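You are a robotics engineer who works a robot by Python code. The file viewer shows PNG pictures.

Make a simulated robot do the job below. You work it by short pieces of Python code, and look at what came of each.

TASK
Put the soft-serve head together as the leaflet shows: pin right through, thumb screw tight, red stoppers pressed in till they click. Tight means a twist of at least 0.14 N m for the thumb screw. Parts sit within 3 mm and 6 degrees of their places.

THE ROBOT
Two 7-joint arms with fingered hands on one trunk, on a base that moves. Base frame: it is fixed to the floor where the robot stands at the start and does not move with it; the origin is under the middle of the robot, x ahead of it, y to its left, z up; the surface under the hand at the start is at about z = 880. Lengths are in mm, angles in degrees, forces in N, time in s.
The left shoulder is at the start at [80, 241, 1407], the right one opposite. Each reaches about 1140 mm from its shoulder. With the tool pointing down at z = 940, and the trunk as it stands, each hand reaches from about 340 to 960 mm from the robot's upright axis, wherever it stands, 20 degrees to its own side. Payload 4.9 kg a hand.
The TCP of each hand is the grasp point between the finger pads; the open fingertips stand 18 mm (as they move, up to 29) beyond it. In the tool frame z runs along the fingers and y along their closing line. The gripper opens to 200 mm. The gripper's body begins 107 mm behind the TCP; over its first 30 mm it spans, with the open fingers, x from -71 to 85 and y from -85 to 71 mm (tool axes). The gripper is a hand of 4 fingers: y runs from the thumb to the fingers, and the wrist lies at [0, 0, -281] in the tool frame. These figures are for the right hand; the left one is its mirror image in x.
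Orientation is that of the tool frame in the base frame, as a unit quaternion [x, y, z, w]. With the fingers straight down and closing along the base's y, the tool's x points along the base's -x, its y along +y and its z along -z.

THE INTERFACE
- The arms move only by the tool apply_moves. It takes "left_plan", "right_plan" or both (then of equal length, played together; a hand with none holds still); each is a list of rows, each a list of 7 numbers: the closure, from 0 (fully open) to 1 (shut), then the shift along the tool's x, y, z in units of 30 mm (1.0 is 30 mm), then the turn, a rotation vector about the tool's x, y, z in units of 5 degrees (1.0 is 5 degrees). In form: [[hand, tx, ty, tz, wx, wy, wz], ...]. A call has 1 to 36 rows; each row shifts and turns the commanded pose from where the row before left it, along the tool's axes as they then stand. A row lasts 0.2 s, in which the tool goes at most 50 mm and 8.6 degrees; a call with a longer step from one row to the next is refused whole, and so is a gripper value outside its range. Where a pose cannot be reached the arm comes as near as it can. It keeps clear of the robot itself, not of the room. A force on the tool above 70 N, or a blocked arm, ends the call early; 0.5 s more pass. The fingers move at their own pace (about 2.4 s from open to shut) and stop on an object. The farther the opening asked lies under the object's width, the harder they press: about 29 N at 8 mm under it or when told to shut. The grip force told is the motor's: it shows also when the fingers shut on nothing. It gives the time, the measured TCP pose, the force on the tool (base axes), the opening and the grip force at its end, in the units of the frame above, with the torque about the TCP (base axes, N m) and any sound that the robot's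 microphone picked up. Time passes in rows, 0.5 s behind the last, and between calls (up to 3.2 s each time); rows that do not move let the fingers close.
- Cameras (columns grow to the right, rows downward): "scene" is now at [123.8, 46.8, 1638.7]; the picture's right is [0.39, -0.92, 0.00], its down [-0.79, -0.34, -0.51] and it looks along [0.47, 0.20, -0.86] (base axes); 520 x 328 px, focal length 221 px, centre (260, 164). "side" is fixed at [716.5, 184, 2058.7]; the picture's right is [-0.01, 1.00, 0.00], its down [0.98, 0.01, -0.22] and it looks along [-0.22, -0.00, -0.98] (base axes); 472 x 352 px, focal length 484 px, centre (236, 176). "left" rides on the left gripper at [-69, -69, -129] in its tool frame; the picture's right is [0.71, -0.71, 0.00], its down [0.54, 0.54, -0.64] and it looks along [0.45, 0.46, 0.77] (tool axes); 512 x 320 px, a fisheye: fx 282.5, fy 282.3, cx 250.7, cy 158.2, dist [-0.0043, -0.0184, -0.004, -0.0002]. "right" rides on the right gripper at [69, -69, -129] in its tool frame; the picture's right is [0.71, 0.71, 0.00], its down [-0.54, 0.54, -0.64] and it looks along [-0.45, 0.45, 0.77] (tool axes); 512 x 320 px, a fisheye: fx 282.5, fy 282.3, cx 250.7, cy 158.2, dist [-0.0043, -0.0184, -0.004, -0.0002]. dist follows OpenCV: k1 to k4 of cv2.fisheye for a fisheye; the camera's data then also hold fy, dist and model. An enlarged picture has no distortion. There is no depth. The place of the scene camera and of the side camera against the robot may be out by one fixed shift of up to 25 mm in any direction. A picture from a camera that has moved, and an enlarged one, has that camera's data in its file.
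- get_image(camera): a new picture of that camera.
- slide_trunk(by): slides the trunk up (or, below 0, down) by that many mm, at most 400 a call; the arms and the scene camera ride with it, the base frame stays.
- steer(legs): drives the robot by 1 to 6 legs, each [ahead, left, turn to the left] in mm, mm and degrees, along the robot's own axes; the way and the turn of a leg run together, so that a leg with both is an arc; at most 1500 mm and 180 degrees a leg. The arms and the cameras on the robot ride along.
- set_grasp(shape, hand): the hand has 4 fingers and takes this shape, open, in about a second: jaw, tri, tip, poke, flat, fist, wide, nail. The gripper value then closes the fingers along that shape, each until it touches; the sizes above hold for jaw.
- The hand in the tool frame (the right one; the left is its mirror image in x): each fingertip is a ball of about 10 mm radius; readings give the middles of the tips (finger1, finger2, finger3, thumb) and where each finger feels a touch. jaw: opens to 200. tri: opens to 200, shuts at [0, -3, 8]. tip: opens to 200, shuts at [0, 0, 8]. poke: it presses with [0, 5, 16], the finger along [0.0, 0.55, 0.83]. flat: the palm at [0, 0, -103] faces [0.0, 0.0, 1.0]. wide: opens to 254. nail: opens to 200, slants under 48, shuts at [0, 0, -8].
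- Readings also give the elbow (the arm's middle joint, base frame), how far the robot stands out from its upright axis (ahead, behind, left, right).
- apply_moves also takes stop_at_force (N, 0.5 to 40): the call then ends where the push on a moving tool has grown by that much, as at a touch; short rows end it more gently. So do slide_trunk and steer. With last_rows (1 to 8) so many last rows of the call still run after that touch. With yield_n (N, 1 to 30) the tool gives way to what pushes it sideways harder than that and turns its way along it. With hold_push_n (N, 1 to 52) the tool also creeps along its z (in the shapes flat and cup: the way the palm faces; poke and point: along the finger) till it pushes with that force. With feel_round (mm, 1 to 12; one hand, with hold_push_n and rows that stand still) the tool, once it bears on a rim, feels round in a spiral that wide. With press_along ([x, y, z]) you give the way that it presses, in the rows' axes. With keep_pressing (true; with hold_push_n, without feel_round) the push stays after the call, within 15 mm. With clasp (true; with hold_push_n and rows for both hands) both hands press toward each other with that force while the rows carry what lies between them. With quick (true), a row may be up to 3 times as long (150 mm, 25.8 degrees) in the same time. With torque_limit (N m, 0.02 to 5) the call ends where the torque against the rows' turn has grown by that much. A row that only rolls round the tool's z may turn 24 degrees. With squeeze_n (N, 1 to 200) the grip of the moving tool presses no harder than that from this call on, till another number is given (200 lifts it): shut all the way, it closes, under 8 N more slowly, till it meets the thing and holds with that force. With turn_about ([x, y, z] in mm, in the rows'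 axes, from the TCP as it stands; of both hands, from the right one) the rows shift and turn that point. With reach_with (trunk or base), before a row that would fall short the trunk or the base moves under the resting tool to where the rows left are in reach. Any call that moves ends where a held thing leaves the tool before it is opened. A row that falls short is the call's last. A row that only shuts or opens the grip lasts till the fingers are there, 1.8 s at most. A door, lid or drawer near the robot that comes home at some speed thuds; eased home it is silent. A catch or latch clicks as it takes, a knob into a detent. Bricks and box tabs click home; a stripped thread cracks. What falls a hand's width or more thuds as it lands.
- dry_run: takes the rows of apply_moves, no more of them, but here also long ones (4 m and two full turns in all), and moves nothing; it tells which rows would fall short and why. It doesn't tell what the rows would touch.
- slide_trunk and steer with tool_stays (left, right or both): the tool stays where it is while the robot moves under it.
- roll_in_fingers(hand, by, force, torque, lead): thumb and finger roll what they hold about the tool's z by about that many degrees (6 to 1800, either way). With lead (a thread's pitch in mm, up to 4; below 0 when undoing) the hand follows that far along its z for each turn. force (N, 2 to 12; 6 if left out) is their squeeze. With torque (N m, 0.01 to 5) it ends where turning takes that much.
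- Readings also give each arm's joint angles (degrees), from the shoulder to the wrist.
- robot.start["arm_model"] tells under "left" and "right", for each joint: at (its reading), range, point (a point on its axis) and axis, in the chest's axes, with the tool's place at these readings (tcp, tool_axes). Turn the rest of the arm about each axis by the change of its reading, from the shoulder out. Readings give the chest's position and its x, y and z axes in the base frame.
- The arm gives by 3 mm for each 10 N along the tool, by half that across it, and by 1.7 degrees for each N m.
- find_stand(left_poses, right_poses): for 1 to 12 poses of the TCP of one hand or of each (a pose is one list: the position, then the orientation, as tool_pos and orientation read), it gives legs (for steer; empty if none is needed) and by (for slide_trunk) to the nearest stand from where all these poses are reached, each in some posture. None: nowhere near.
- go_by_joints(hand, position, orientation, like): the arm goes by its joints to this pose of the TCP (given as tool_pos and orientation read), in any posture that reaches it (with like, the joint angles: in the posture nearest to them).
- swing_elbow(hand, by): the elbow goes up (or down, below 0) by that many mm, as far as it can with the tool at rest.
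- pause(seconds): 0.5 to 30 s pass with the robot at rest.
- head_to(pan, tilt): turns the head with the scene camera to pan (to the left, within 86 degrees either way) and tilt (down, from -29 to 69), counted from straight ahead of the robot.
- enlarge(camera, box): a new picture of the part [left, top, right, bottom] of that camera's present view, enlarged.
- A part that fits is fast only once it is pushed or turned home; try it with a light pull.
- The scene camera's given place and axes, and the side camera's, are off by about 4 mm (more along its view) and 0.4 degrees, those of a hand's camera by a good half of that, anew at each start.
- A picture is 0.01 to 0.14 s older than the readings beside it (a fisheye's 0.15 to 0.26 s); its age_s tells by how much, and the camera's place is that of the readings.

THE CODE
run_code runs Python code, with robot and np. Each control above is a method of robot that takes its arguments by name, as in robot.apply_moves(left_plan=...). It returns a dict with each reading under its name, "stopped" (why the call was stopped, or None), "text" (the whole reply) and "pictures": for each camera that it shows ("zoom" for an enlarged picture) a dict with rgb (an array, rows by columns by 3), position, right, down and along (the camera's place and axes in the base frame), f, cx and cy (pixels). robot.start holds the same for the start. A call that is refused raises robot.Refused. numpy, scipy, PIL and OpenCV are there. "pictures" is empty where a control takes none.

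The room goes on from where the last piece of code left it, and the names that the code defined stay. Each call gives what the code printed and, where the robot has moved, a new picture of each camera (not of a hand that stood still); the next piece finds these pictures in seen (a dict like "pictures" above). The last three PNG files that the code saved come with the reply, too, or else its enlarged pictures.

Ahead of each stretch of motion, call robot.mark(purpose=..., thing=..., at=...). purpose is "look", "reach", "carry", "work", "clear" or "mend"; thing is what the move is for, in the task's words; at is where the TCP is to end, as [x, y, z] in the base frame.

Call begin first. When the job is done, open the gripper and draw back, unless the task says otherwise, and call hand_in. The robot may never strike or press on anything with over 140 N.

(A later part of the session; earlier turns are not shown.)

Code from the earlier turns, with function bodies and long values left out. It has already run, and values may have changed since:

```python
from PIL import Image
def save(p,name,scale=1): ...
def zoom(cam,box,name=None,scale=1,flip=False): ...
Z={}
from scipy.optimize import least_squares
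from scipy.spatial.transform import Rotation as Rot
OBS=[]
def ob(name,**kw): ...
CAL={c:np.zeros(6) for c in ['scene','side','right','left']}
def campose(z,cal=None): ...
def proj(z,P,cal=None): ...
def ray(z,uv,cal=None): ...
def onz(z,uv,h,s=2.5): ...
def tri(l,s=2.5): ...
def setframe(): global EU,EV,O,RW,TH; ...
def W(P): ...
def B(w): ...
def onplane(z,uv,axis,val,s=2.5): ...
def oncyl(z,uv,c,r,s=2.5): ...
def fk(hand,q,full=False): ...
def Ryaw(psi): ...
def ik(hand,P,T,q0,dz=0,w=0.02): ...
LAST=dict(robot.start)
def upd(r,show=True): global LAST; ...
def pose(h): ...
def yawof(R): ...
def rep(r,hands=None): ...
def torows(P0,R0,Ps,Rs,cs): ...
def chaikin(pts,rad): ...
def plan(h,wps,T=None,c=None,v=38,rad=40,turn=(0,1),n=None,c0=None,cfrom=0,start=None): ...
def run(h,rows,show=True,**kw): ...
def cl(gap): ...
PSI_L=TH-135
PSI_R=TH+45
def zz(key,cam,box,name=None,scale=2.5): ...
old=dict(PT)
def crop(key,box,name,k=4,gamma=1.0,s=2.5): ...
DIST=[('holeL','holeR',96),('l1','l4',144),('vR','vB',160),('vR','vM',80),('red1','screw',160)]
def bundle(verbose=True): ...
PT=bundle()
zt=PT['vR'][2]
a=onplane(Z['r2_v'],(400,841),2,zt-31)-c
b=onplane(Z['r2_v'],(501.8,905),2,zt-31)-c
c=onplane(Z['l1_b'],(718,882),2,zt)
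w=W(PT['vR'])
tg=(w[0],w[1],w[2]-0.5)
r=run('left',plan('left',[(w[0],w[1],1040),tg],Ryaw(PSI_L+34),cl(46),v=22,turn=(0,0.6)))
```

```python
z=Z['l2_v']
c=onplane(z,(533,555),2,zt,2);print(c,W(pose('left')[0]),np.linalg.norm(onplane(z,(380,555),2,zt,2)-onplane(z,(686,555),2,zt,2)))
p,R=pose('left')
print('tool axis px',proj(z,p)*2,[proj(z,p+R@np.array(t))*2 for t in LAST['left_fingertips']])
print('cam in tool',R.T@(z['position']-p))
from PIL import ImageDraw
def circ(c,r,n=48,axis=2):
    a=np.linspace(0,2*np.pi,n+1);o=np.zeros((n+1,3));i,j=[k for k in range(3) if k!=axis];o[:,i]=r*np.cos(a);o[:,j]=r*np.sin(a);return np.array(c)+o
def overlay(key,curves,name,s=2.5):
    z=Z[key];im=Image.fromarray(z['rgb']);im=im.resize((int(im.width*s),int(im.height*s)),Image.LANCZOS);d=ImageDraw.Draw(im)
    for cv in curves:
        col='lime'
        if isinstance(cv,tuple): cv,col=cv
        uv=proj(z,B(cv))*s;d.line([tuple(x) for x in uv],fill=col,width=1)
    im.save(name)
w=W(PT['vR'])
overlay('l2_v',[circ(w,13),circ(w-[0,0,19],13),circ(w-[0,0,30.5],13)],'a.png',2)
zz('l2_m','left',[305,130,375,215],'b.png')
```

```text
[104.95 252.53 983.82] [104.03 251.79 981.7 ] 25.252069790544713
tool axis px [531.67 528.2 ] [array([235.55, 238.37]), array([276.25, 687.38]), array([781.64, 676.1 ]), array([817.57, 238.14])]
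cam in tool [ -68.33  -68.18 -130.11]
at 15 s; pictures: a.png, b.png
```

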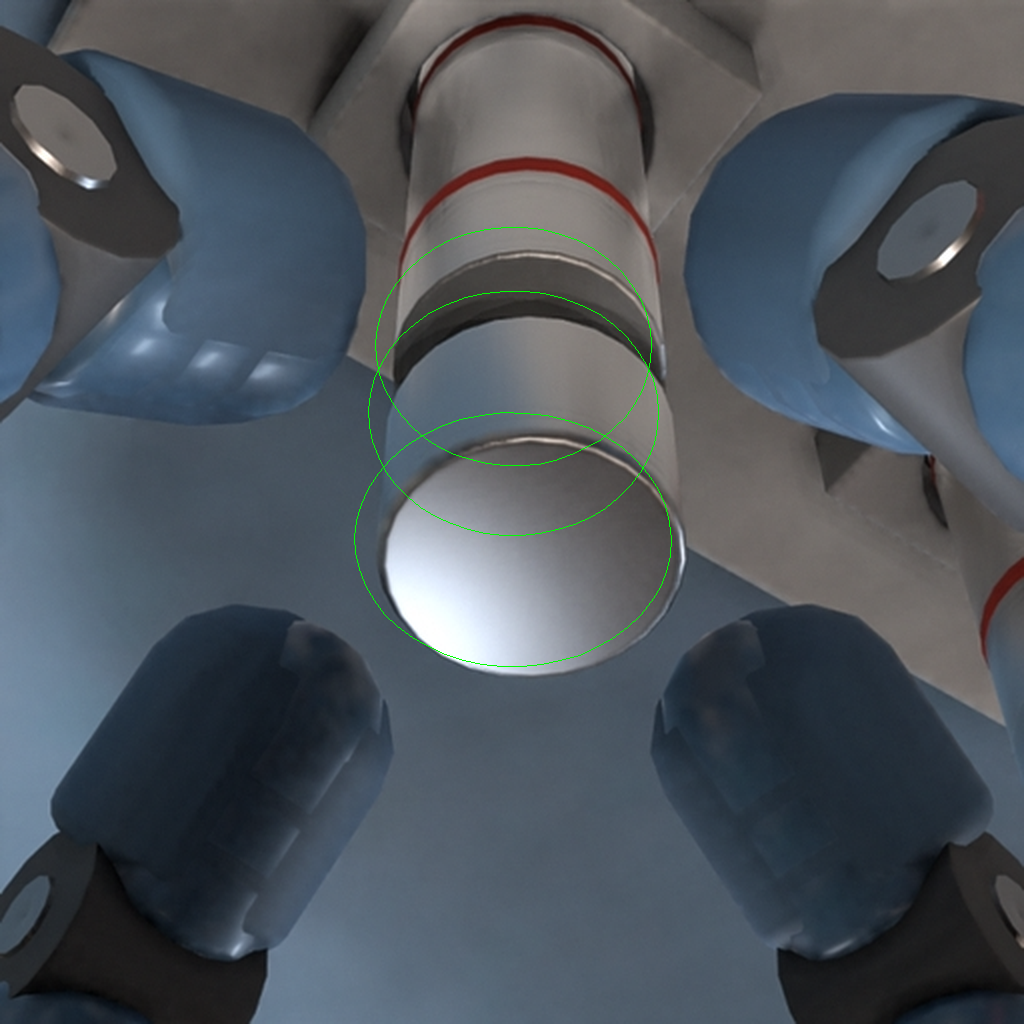

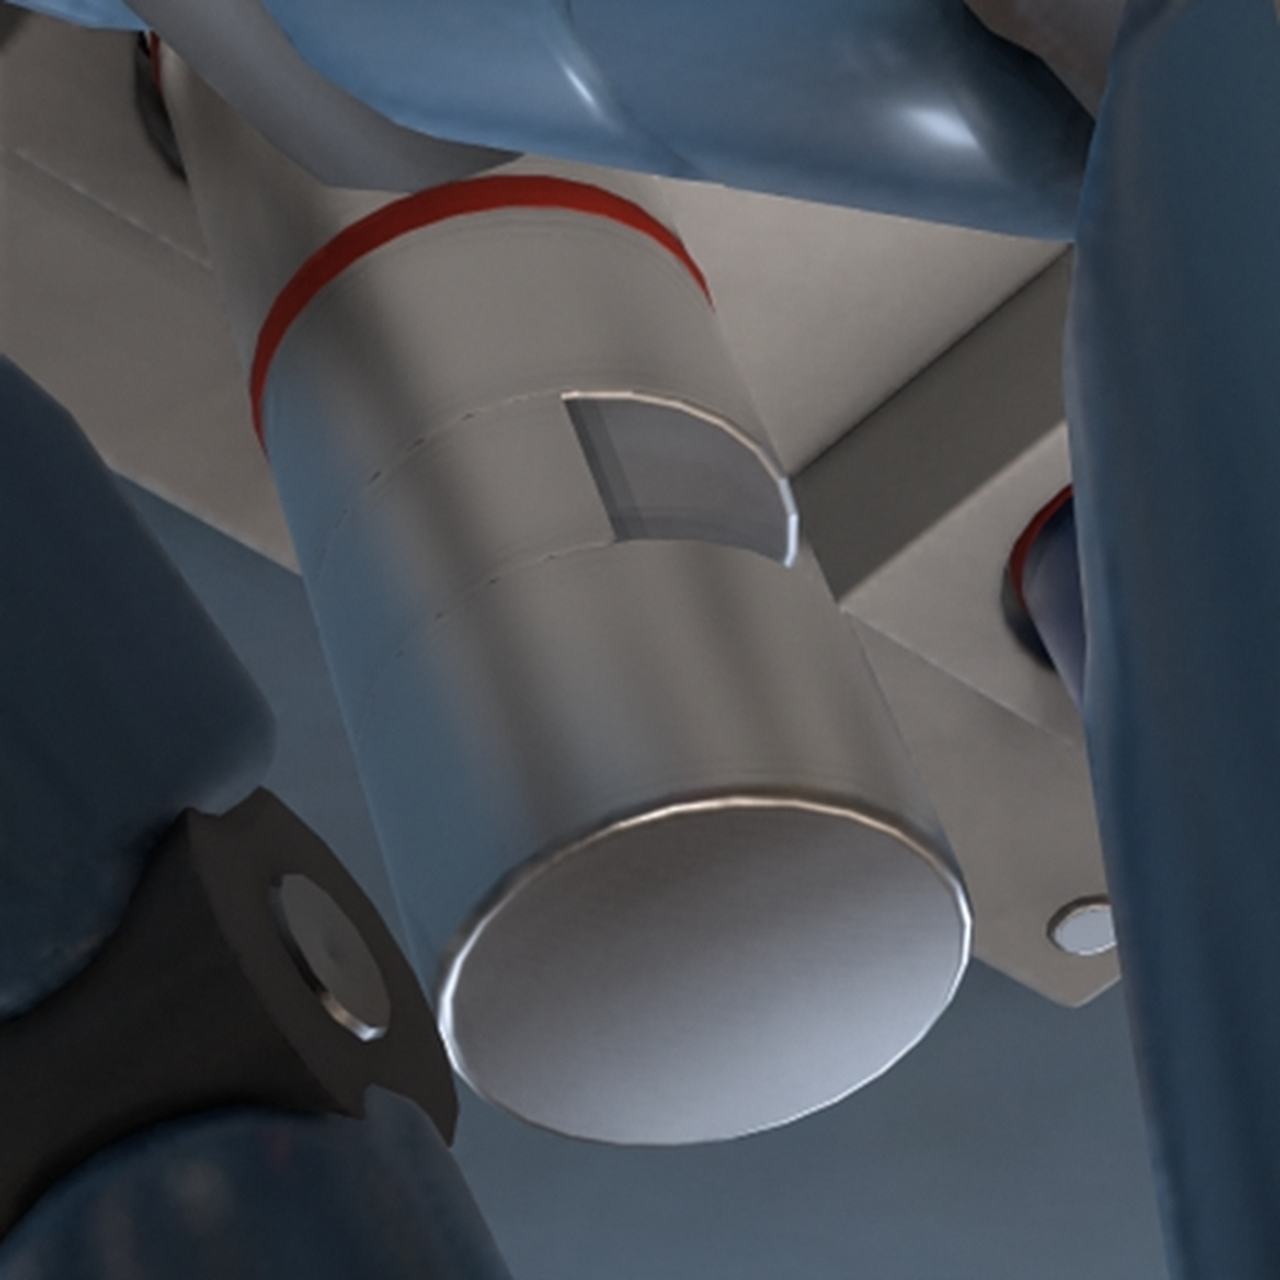

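```python
c=onplane(Z['l2_m'],(706,968),2,zt);print('vM',c,oncyl(Z['l2_m'],(565,398),c,12.5),oncyl(Z['l2_m'],(617,541),c,12.5))
CMD={'left':(B((104.97,251.7,982.1)),Ryaw(PSI_L+34)),'right':(pose('right')[0],Ryaw(PSI_R))}
def advance(h,rows):
    p,R=CMD[h]
    for r_ in rows:
        p=p+R@np.array(r_[1:4])*30;R=R@Rot.from_rotvec(np.radians(np.array(r_[4:7])*5)).as_matrix()
    CMD[h]=(p,R)
def run(h,rows,show=True,resync=False,**kw):
    r=robot.apply_moves(**{h+'_plan':rows},**kw);upd(r,False)
    if r.get('stopped') or resync or 'hold_push_n' in kw or 'yield_n' in kw: CMD[h]=(pose(h)[0],CMD[h][1] if 'torque_limit' not in kw else pose(h)[1])
    else: advance(h,rows)
    if show: rep(r,[h]);print('cmd',W(CMD[h][0]))
    return r
def mv(h,wps,T=None,c=1.0,pre=[],post=[],kw={},**k):
    return run(h,pre+plan(h,wps,T,c,start=CMD[h],**k)+post,**kw)
def still(c,n=1): return [[float(c),0,0,0,0,0,0]]*n
r=run('left',still(1.0,1),squeeze_n=20)
print(r['left_fingertips'])
zz('l3_v','left',[180,70,320,210],'a.png',2)
```

```text
vM [105.01 332.04 983.82] [225.17 955.31] [225.73 966.47]
t 16.7 stopped: None
left W [104.21 251.7  981.5 ] yaw -76.44 zax [ 0.   -0.26] F [-0.51  0.56  0.5 ] T [-0.01 -0.03  0.02] gap 22.5 grip 19.8
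left_mean force: [-0.28, -0.2, 0.16]
left_touch: [[-13.0, 0.0, 7.9], [0.2, 12.1, 7.8], [12.7, -1.1, 7.9], [-0.1, -13.6, 6.8]]
right_mean force: [0.13, 0.22, 0.0]
left joints allow a turn about the tool's z of: [220.0, -130.0]
cmd [104.97 251.7  982.1 ]
[[-18.7, 0.6, 8.8], [0.2, 18.5, 7.8], [20.5, -0.9, 8.6], [0.5, -19.8, 6.6]]
at 17 s; pictures: scene, left, side, a.png
```

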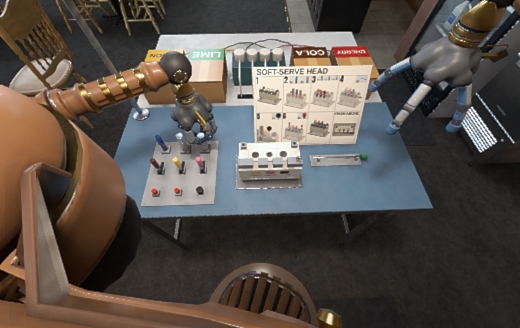

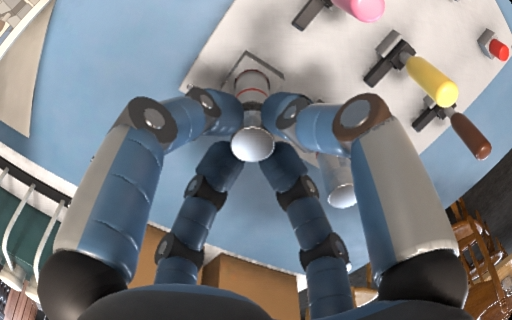

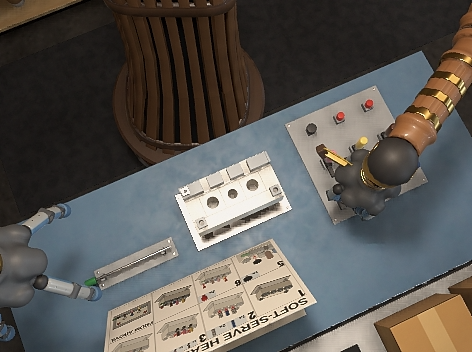

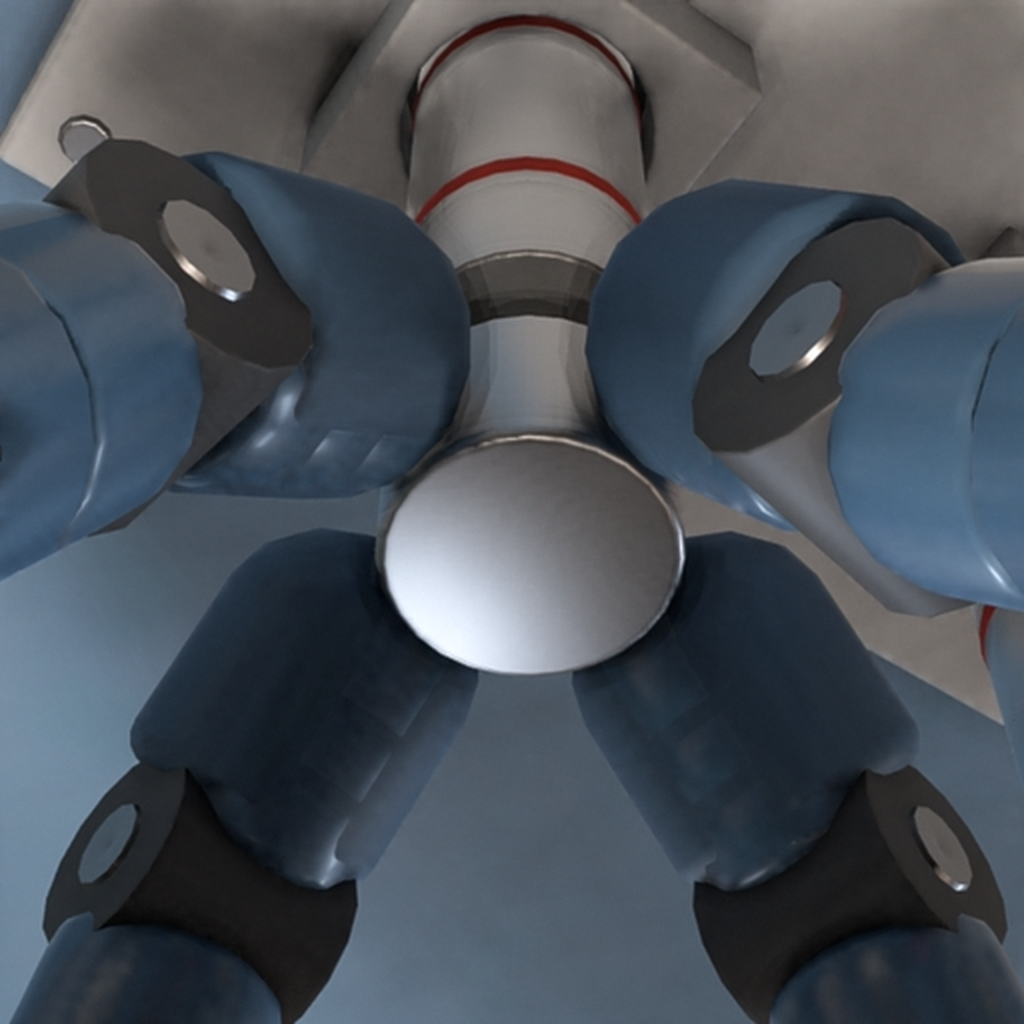

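```python
w=W(CMD['left'][0]);tg=(0,-48,1105)
robot.mark(purpose='carry',thing='silver valve',at=B((0,-48,1037)).tolist())
r=mv('left',[(w[0],w[1],1140),(0,-48,1140),tg],Ryaw(PSI_L),1.0,v=32,rad=[80,34],turn=(0.15,0.85),post=still(1,2))
zz('l4','left',[195,15,305,125],'a.png')
zz('r4','right',[215,185,305,300],'b.png')
zz('sc4','scene',[255,120,310,180],'c.png')
```

```text
t 18.7 stopped: stopped in row 8 (left hand): the held thing left the tool; the commanded pose is now the measured one
left W [  96.85  233.63 1119.5 ] yaw -83.84 zax [-0.01 -0.26] F [ 0.25  0.55 -0.3 ] T [-0.03 -0.02  0.02] gap 10.3 grip 0.1
left joints allow a turn about the tool's z of: [220.0, -120.0]
stopped in row 8 (left hand): the held thing left the tool; the commanded pose is now the measured one
cmd [  96.85  233.63 1119.5 ]
at 20 s; pictures: scene, left, side, a.png, b.png, c.png
```

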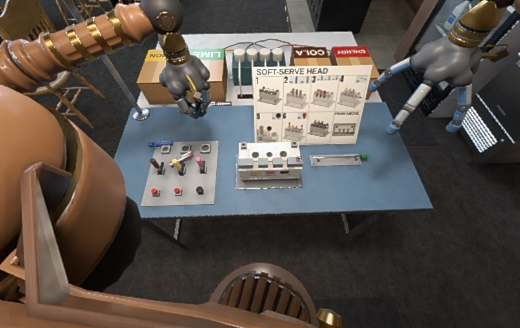

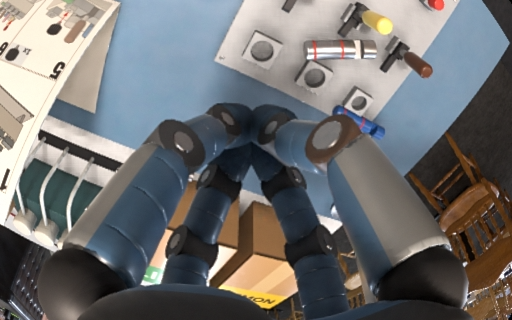

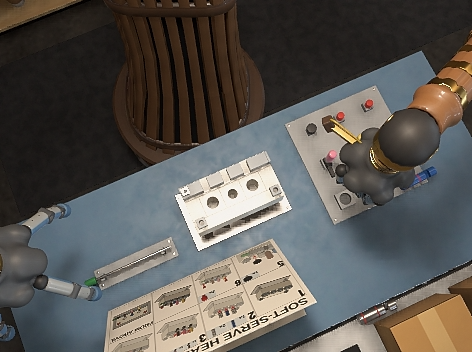

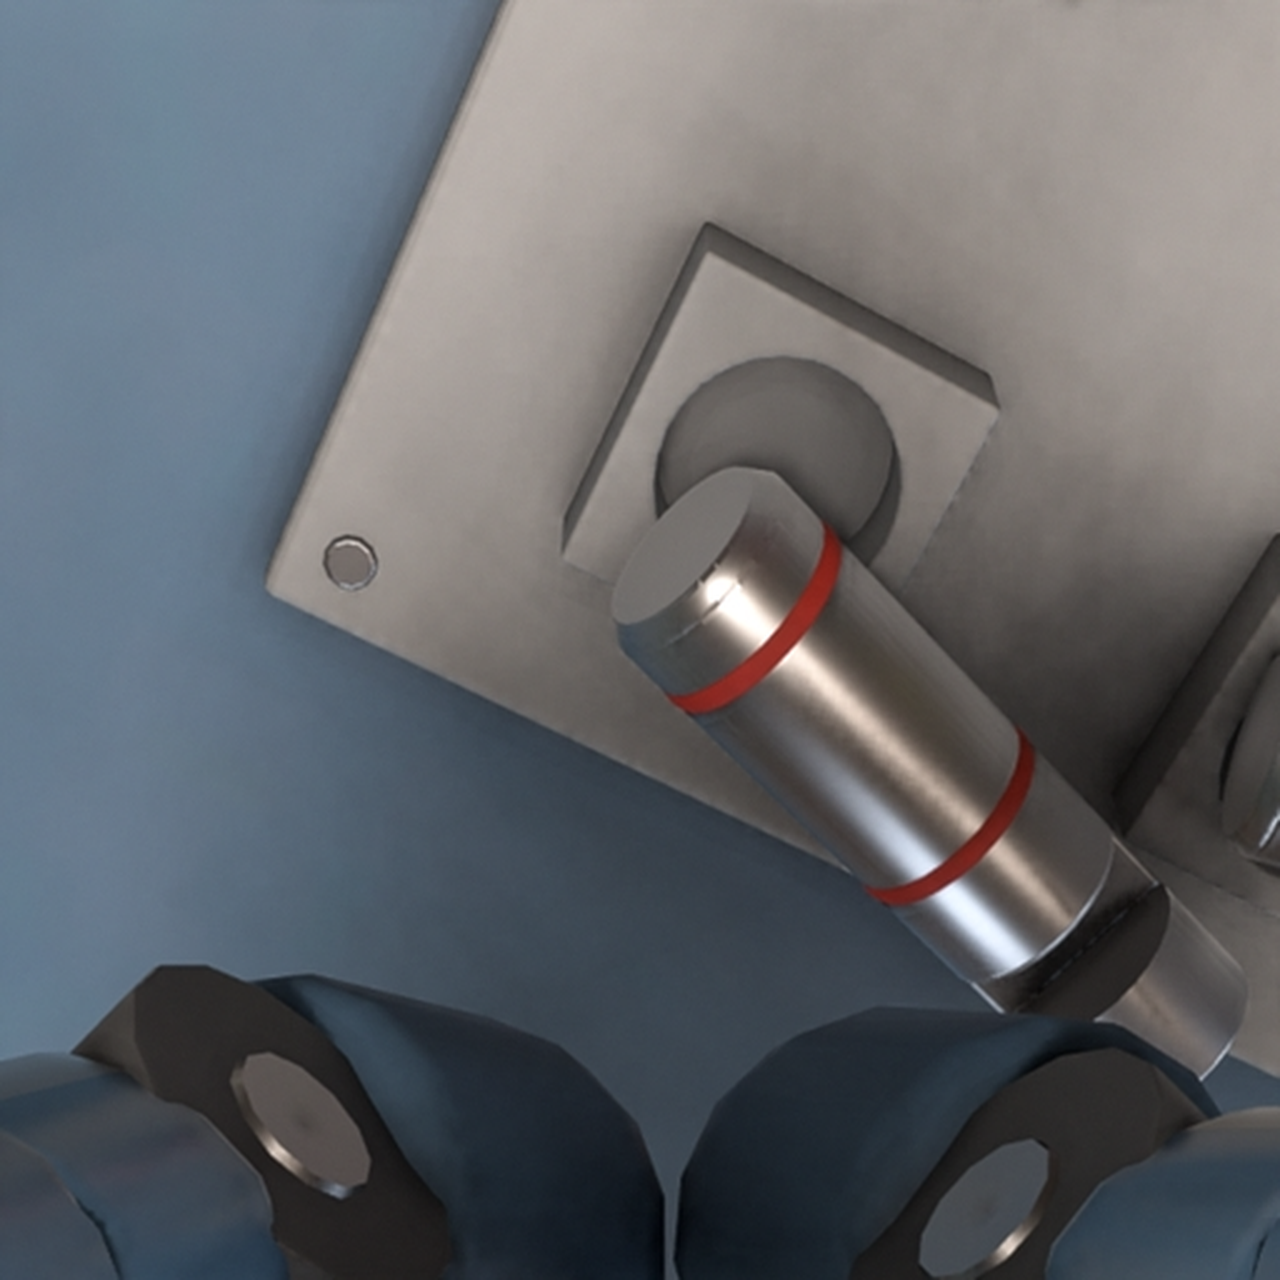

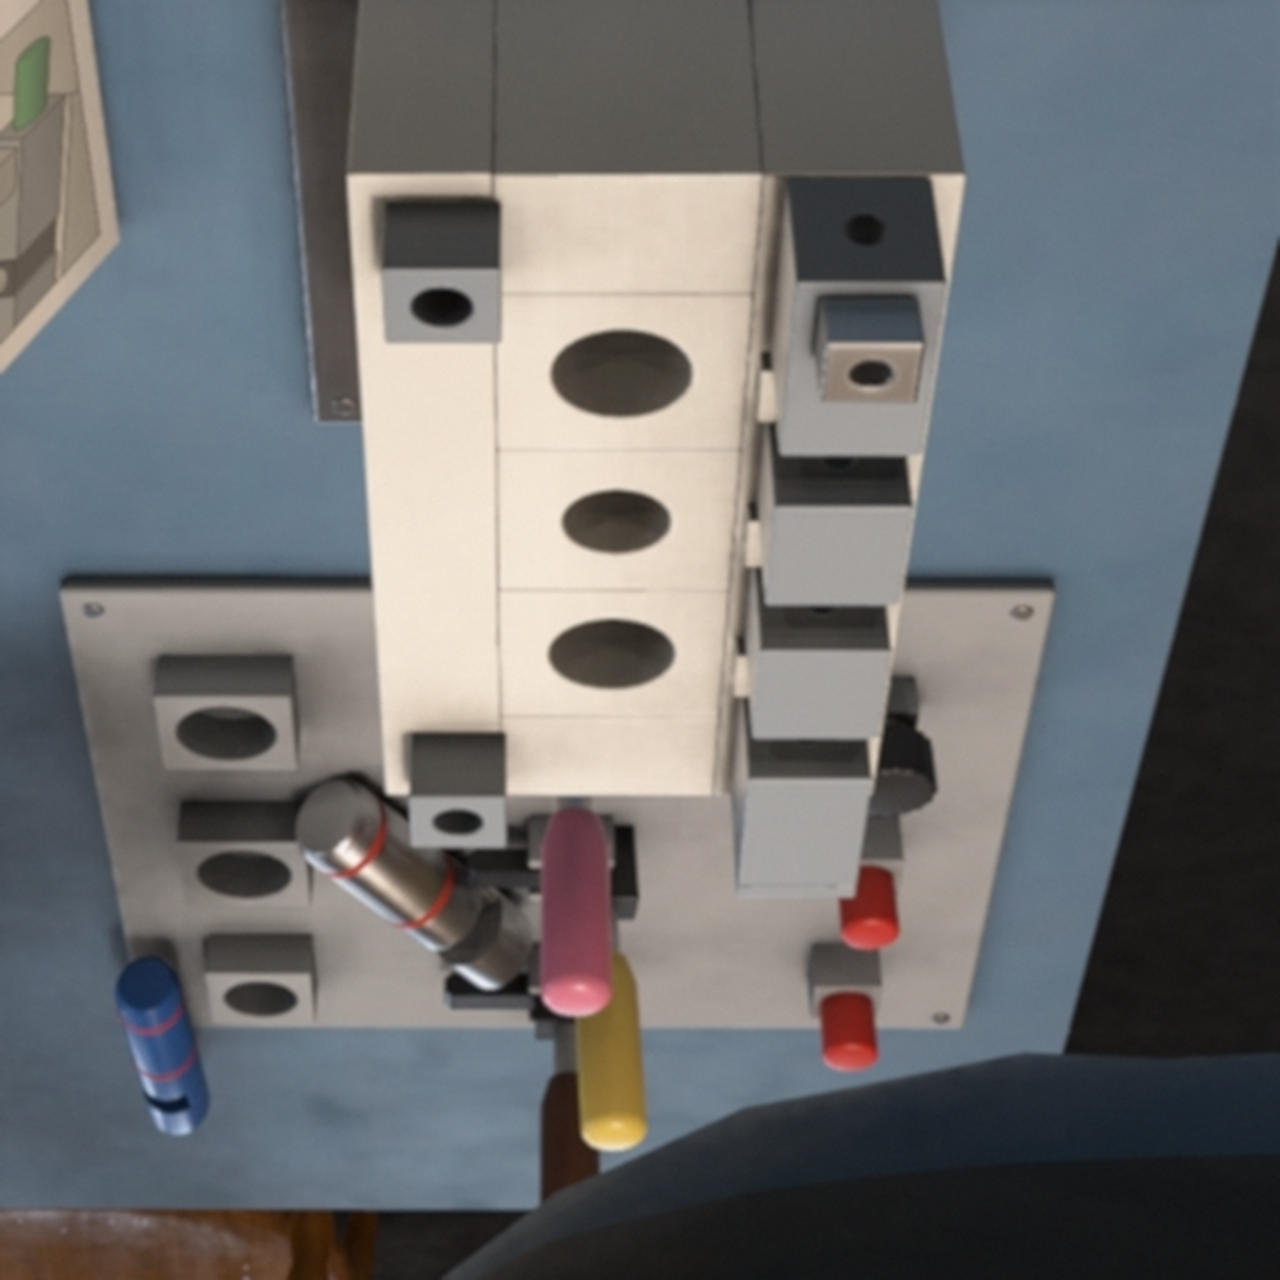

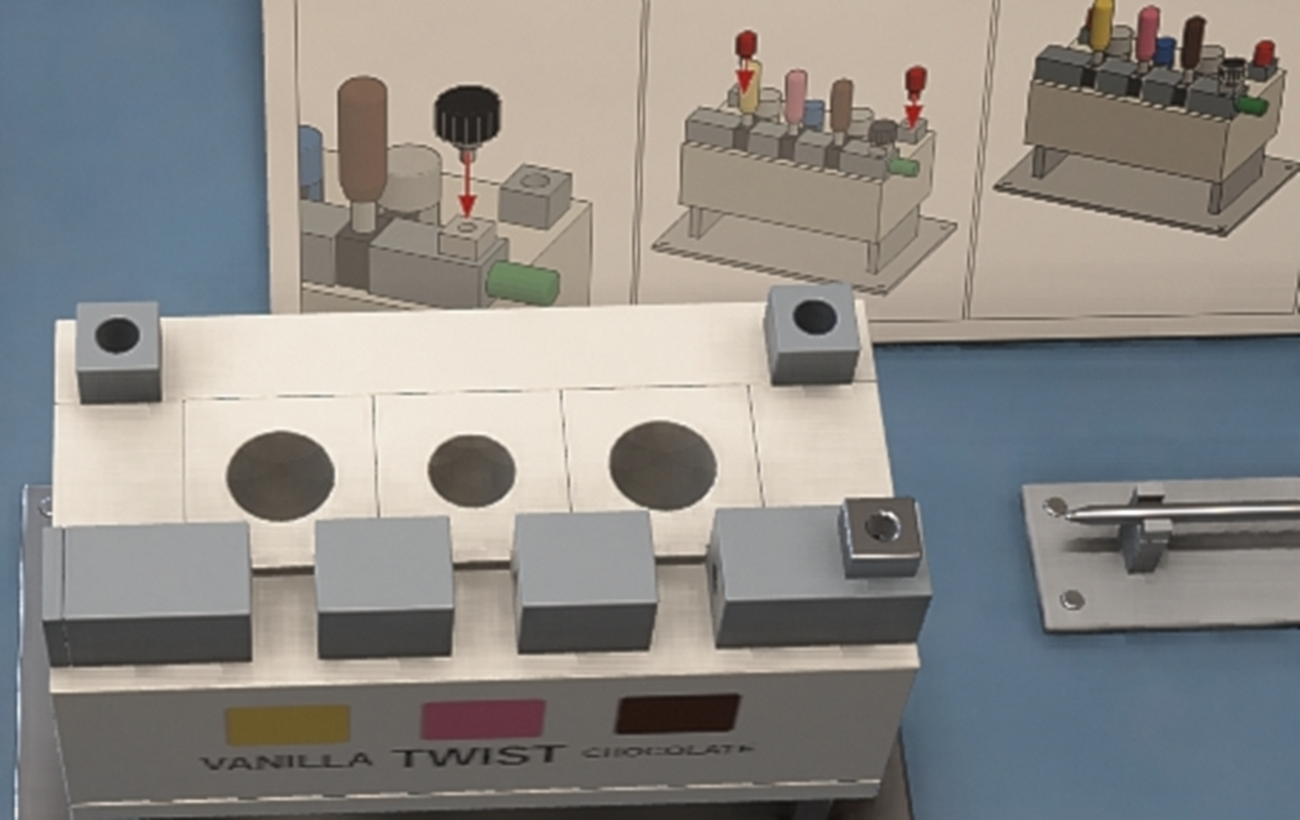

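```python
print(r['text'])
zz('l5','left',[280,0,450,160],'a.png')
zz('sc5','scene',[135,90,245,210],'b.png')
zz('sd5','side',[330,270,440,352],'c.png')
```

```text
clock: 18.7
left_tool_pos: [510.6, 437.7, 1119.5]
left_orientation: [0.668, 0.744, -0.001, 0.002]
left_force: [0.0, 0.6, -0.3]
left_torque: [-0.02, -0.03, 0.02]
left_finger_gap: 10.3
left_grip_force: 0.1
left_shape: jaw
left_fingertips: [[-14.1, -0.5, 7.8], [-0.6, 13.9, 7.5], [13.7, -0.7, 8.1], [-0.1, -16.1, 8.0]]
left_joint angles: [83.7, 82.0, -85.5, 127.5, 85.8, -98.0, 49.1]
left_elbow: [171.2, 676.5, 1347.5]
right_tool_pos: [690.8, -150.5, 1201.5]
right_orientation: [-0.571, 0.821, -0.004, -0.002]
right_force: [-0.6, 0.4, 0.2]
right_torque: [-0.04, -0.01, 0.0]
right_finger_gap: 199.8
right_grip_force: 0.1
right_shape: jaw
right_fingertips: [[108.8, 0.3, 7.0], [0.7, 108.4, 7.8], [-108.9, -0.6, 7.9], [-0.4, -110.7, 7.8]]
right_joint angles: [40.7, 91.3, -81.3, 102.1, 92.5, -97.9, -98.0]
right_elbow: [445.5, -502.5, 1423.1]
left joints allow a turn about the tool's z of: [220.0, -120.0]
trunk travel left (down, up): [-424.0, 416.0]
robot x, y, heading: [2.1, 1.9, -0.0]
stands out: [808.0, 300.0, 774.0, 569.0]
chest position: [14.0, 12.0, 1410.4]
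chest axes: [[0.9999, -0.0002, -0.0103], [0.0002, 1.0, -0.0085], [0.0103, 0.0085, 0.9999]]
head pan, tilt: [23.2, 58.4]
stopped in row 8 (left hand): the held thing left the tool; the commanded pose is now the measured one
at 21 s; pictures: a.png, b.png, c.png
```

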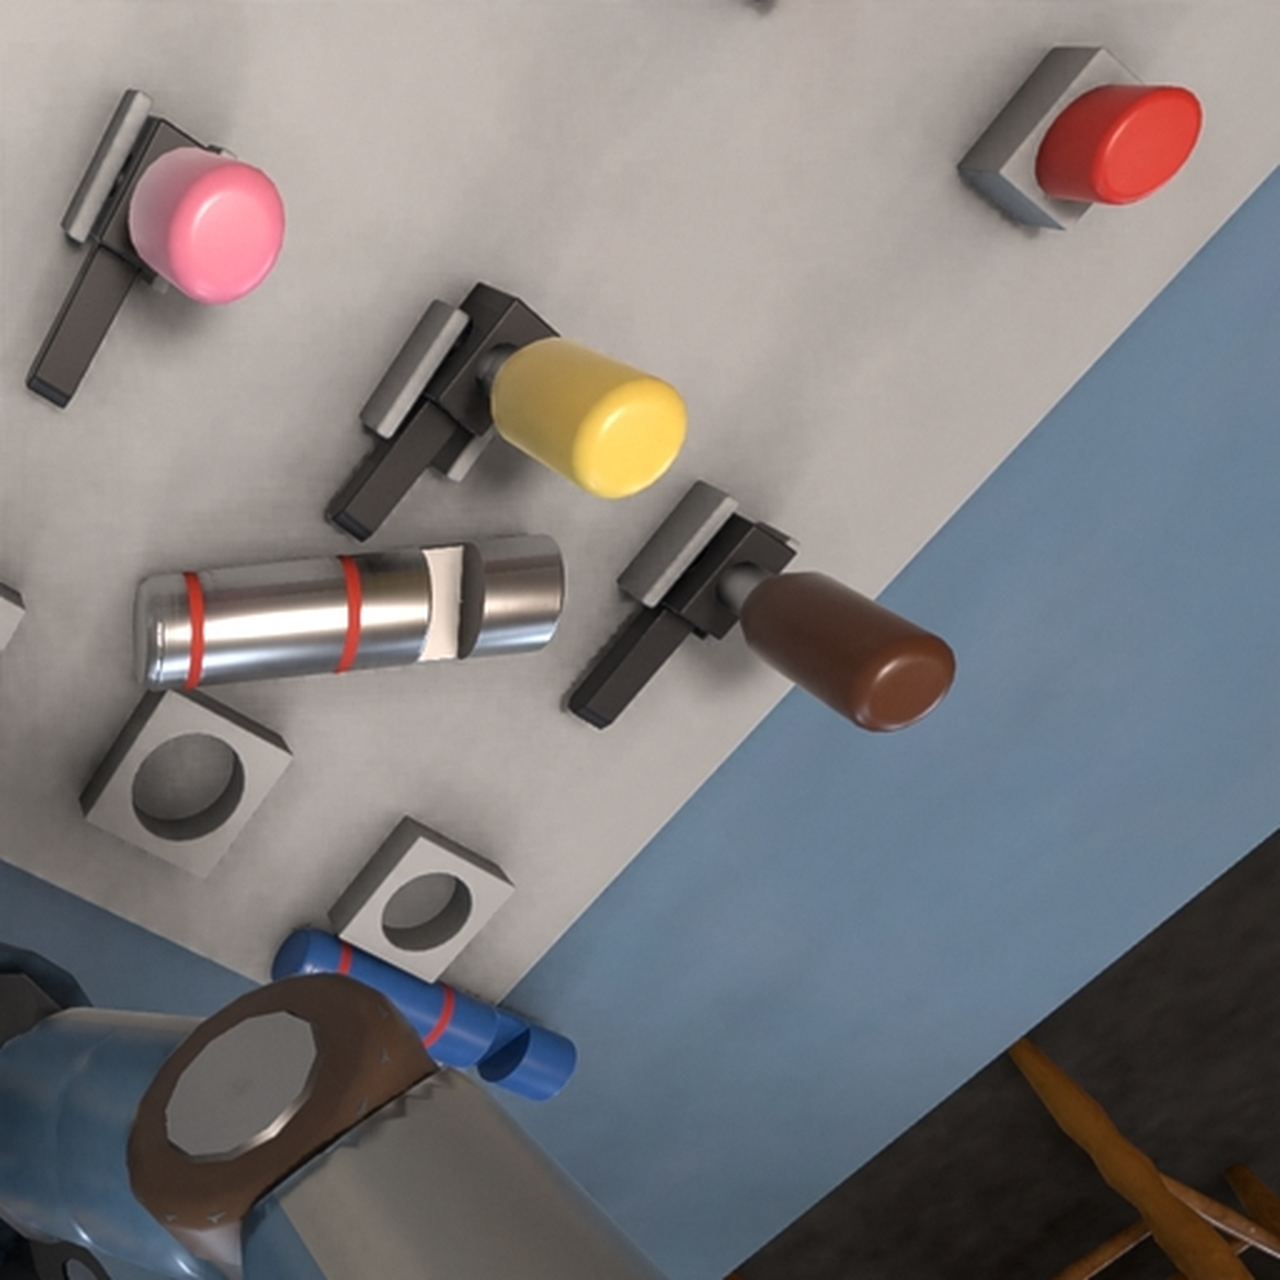

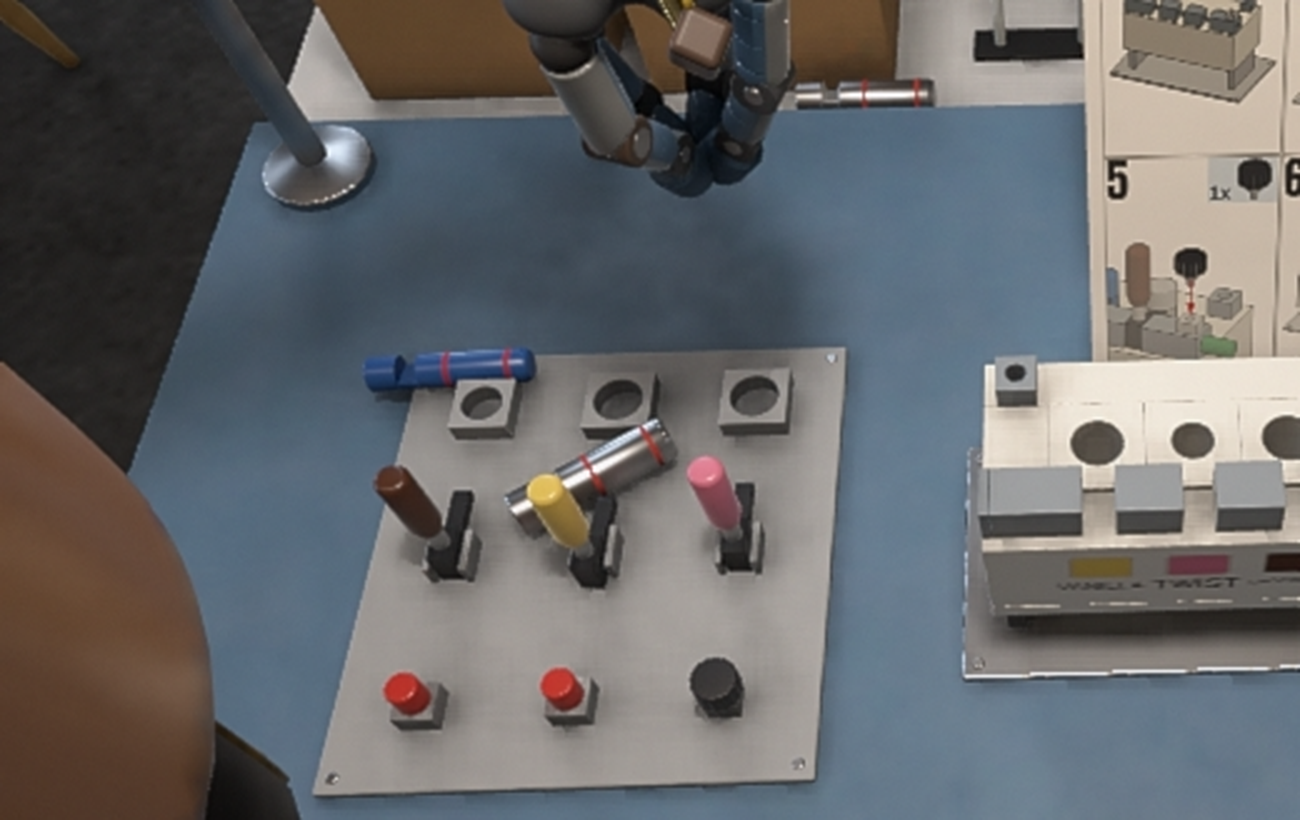

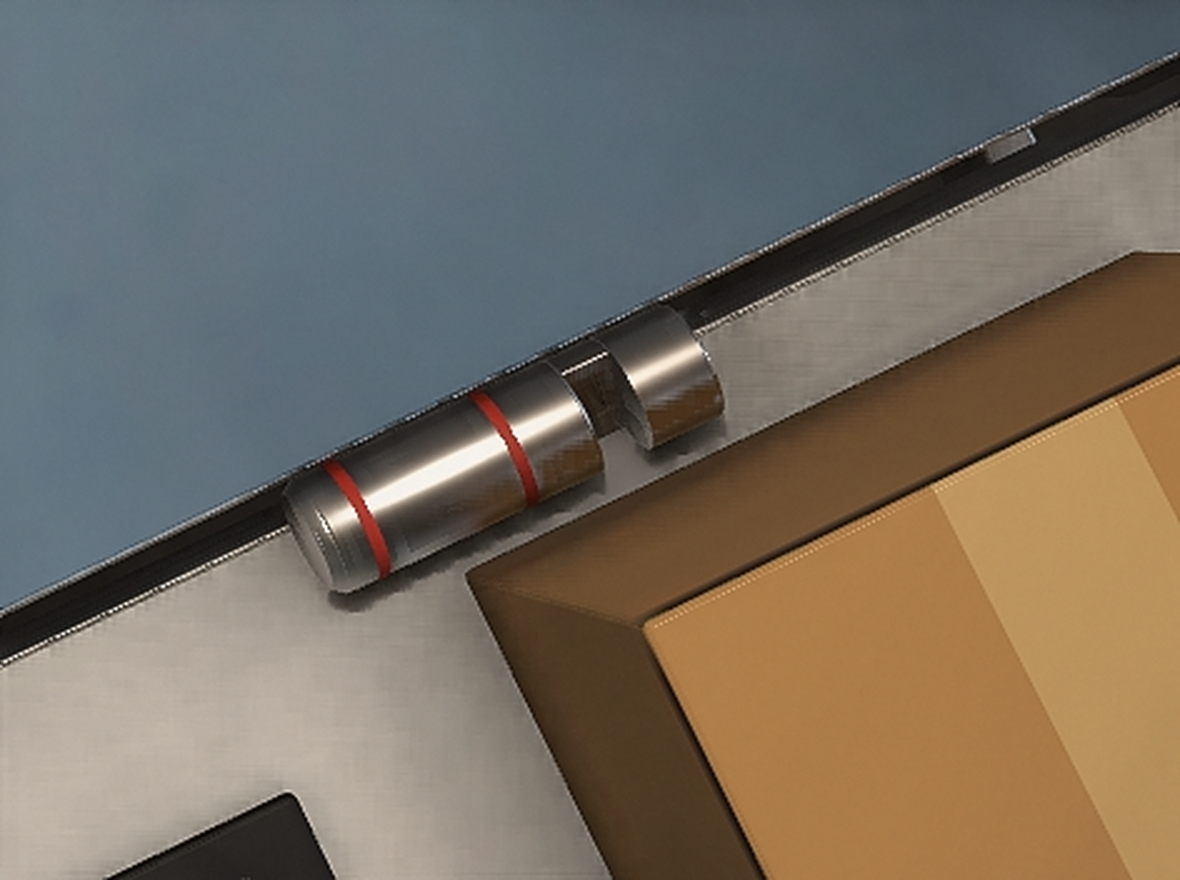

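```python
zz('sc5b','scene',[190,85,250,120],'a.png')
zz('sc5w','scene',[60,0,270,160],'b.png')
zz('sd5w','side',[260,130,472,352],'c.png')
```

```text
at 21 s; pictures: a.png, b.png, c.png
```

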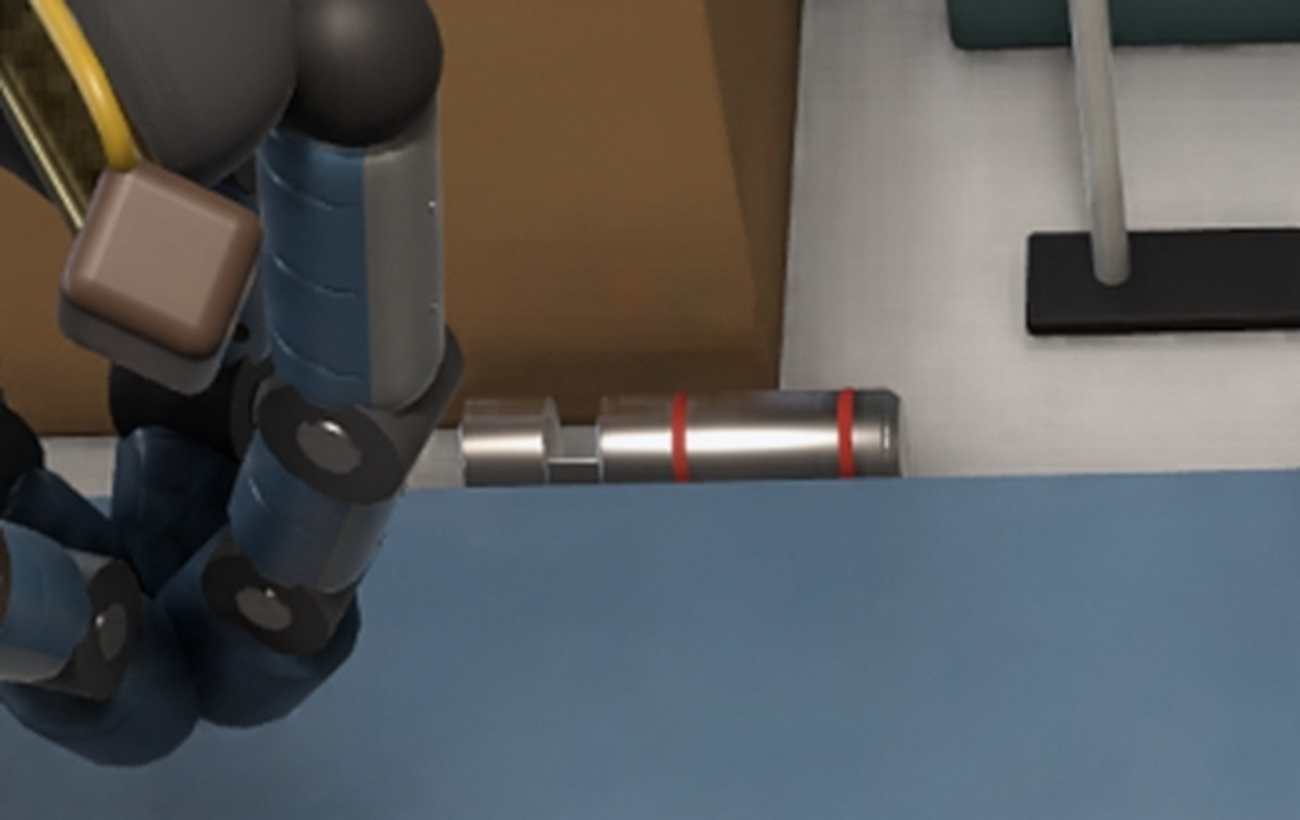

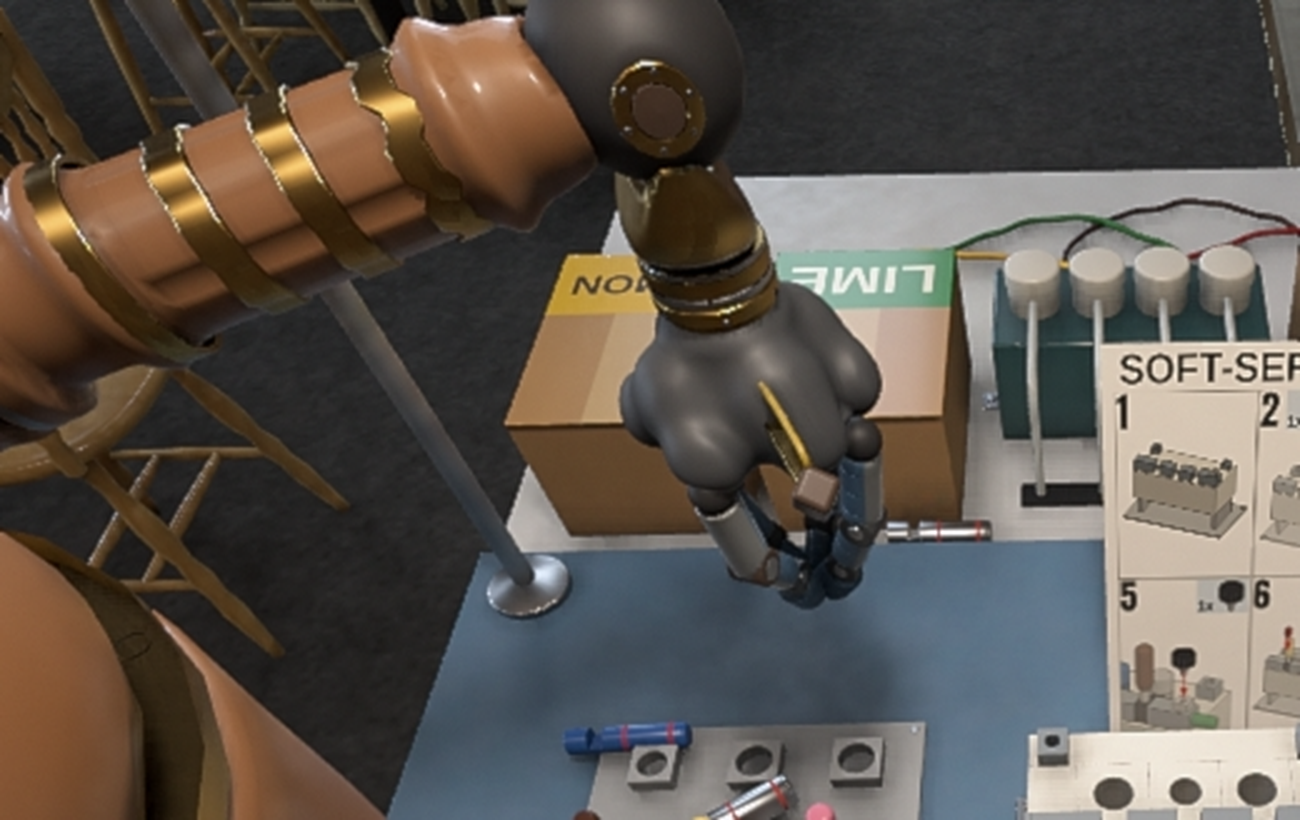

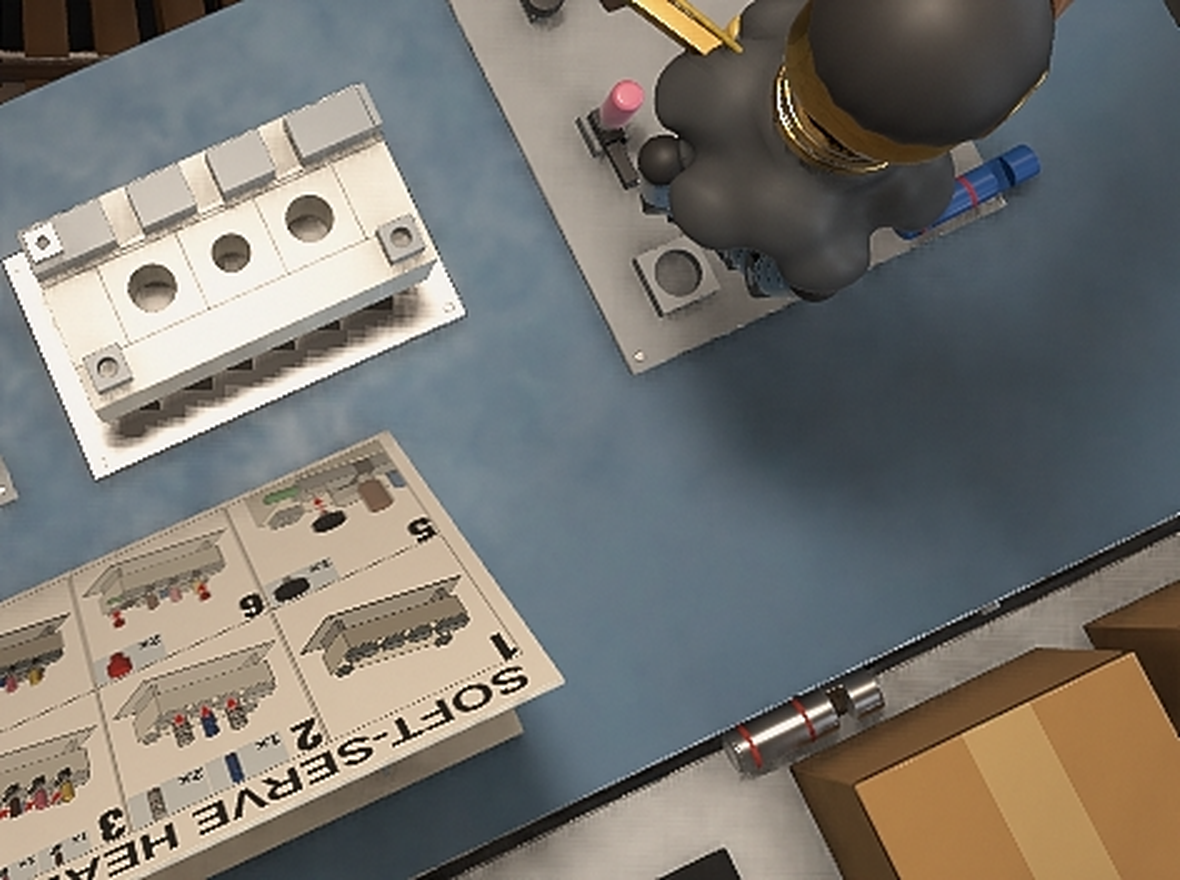

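```python
zz('l5s','left',[295,15,390,85],'a.png')
zz('l5b','left',[325,90,395,150],'b.png')
zz('sc5s','scene',[143,133,200,172],'c.png')
```

```text
at 21 s; pictures: a.png, b.png, c.png
```

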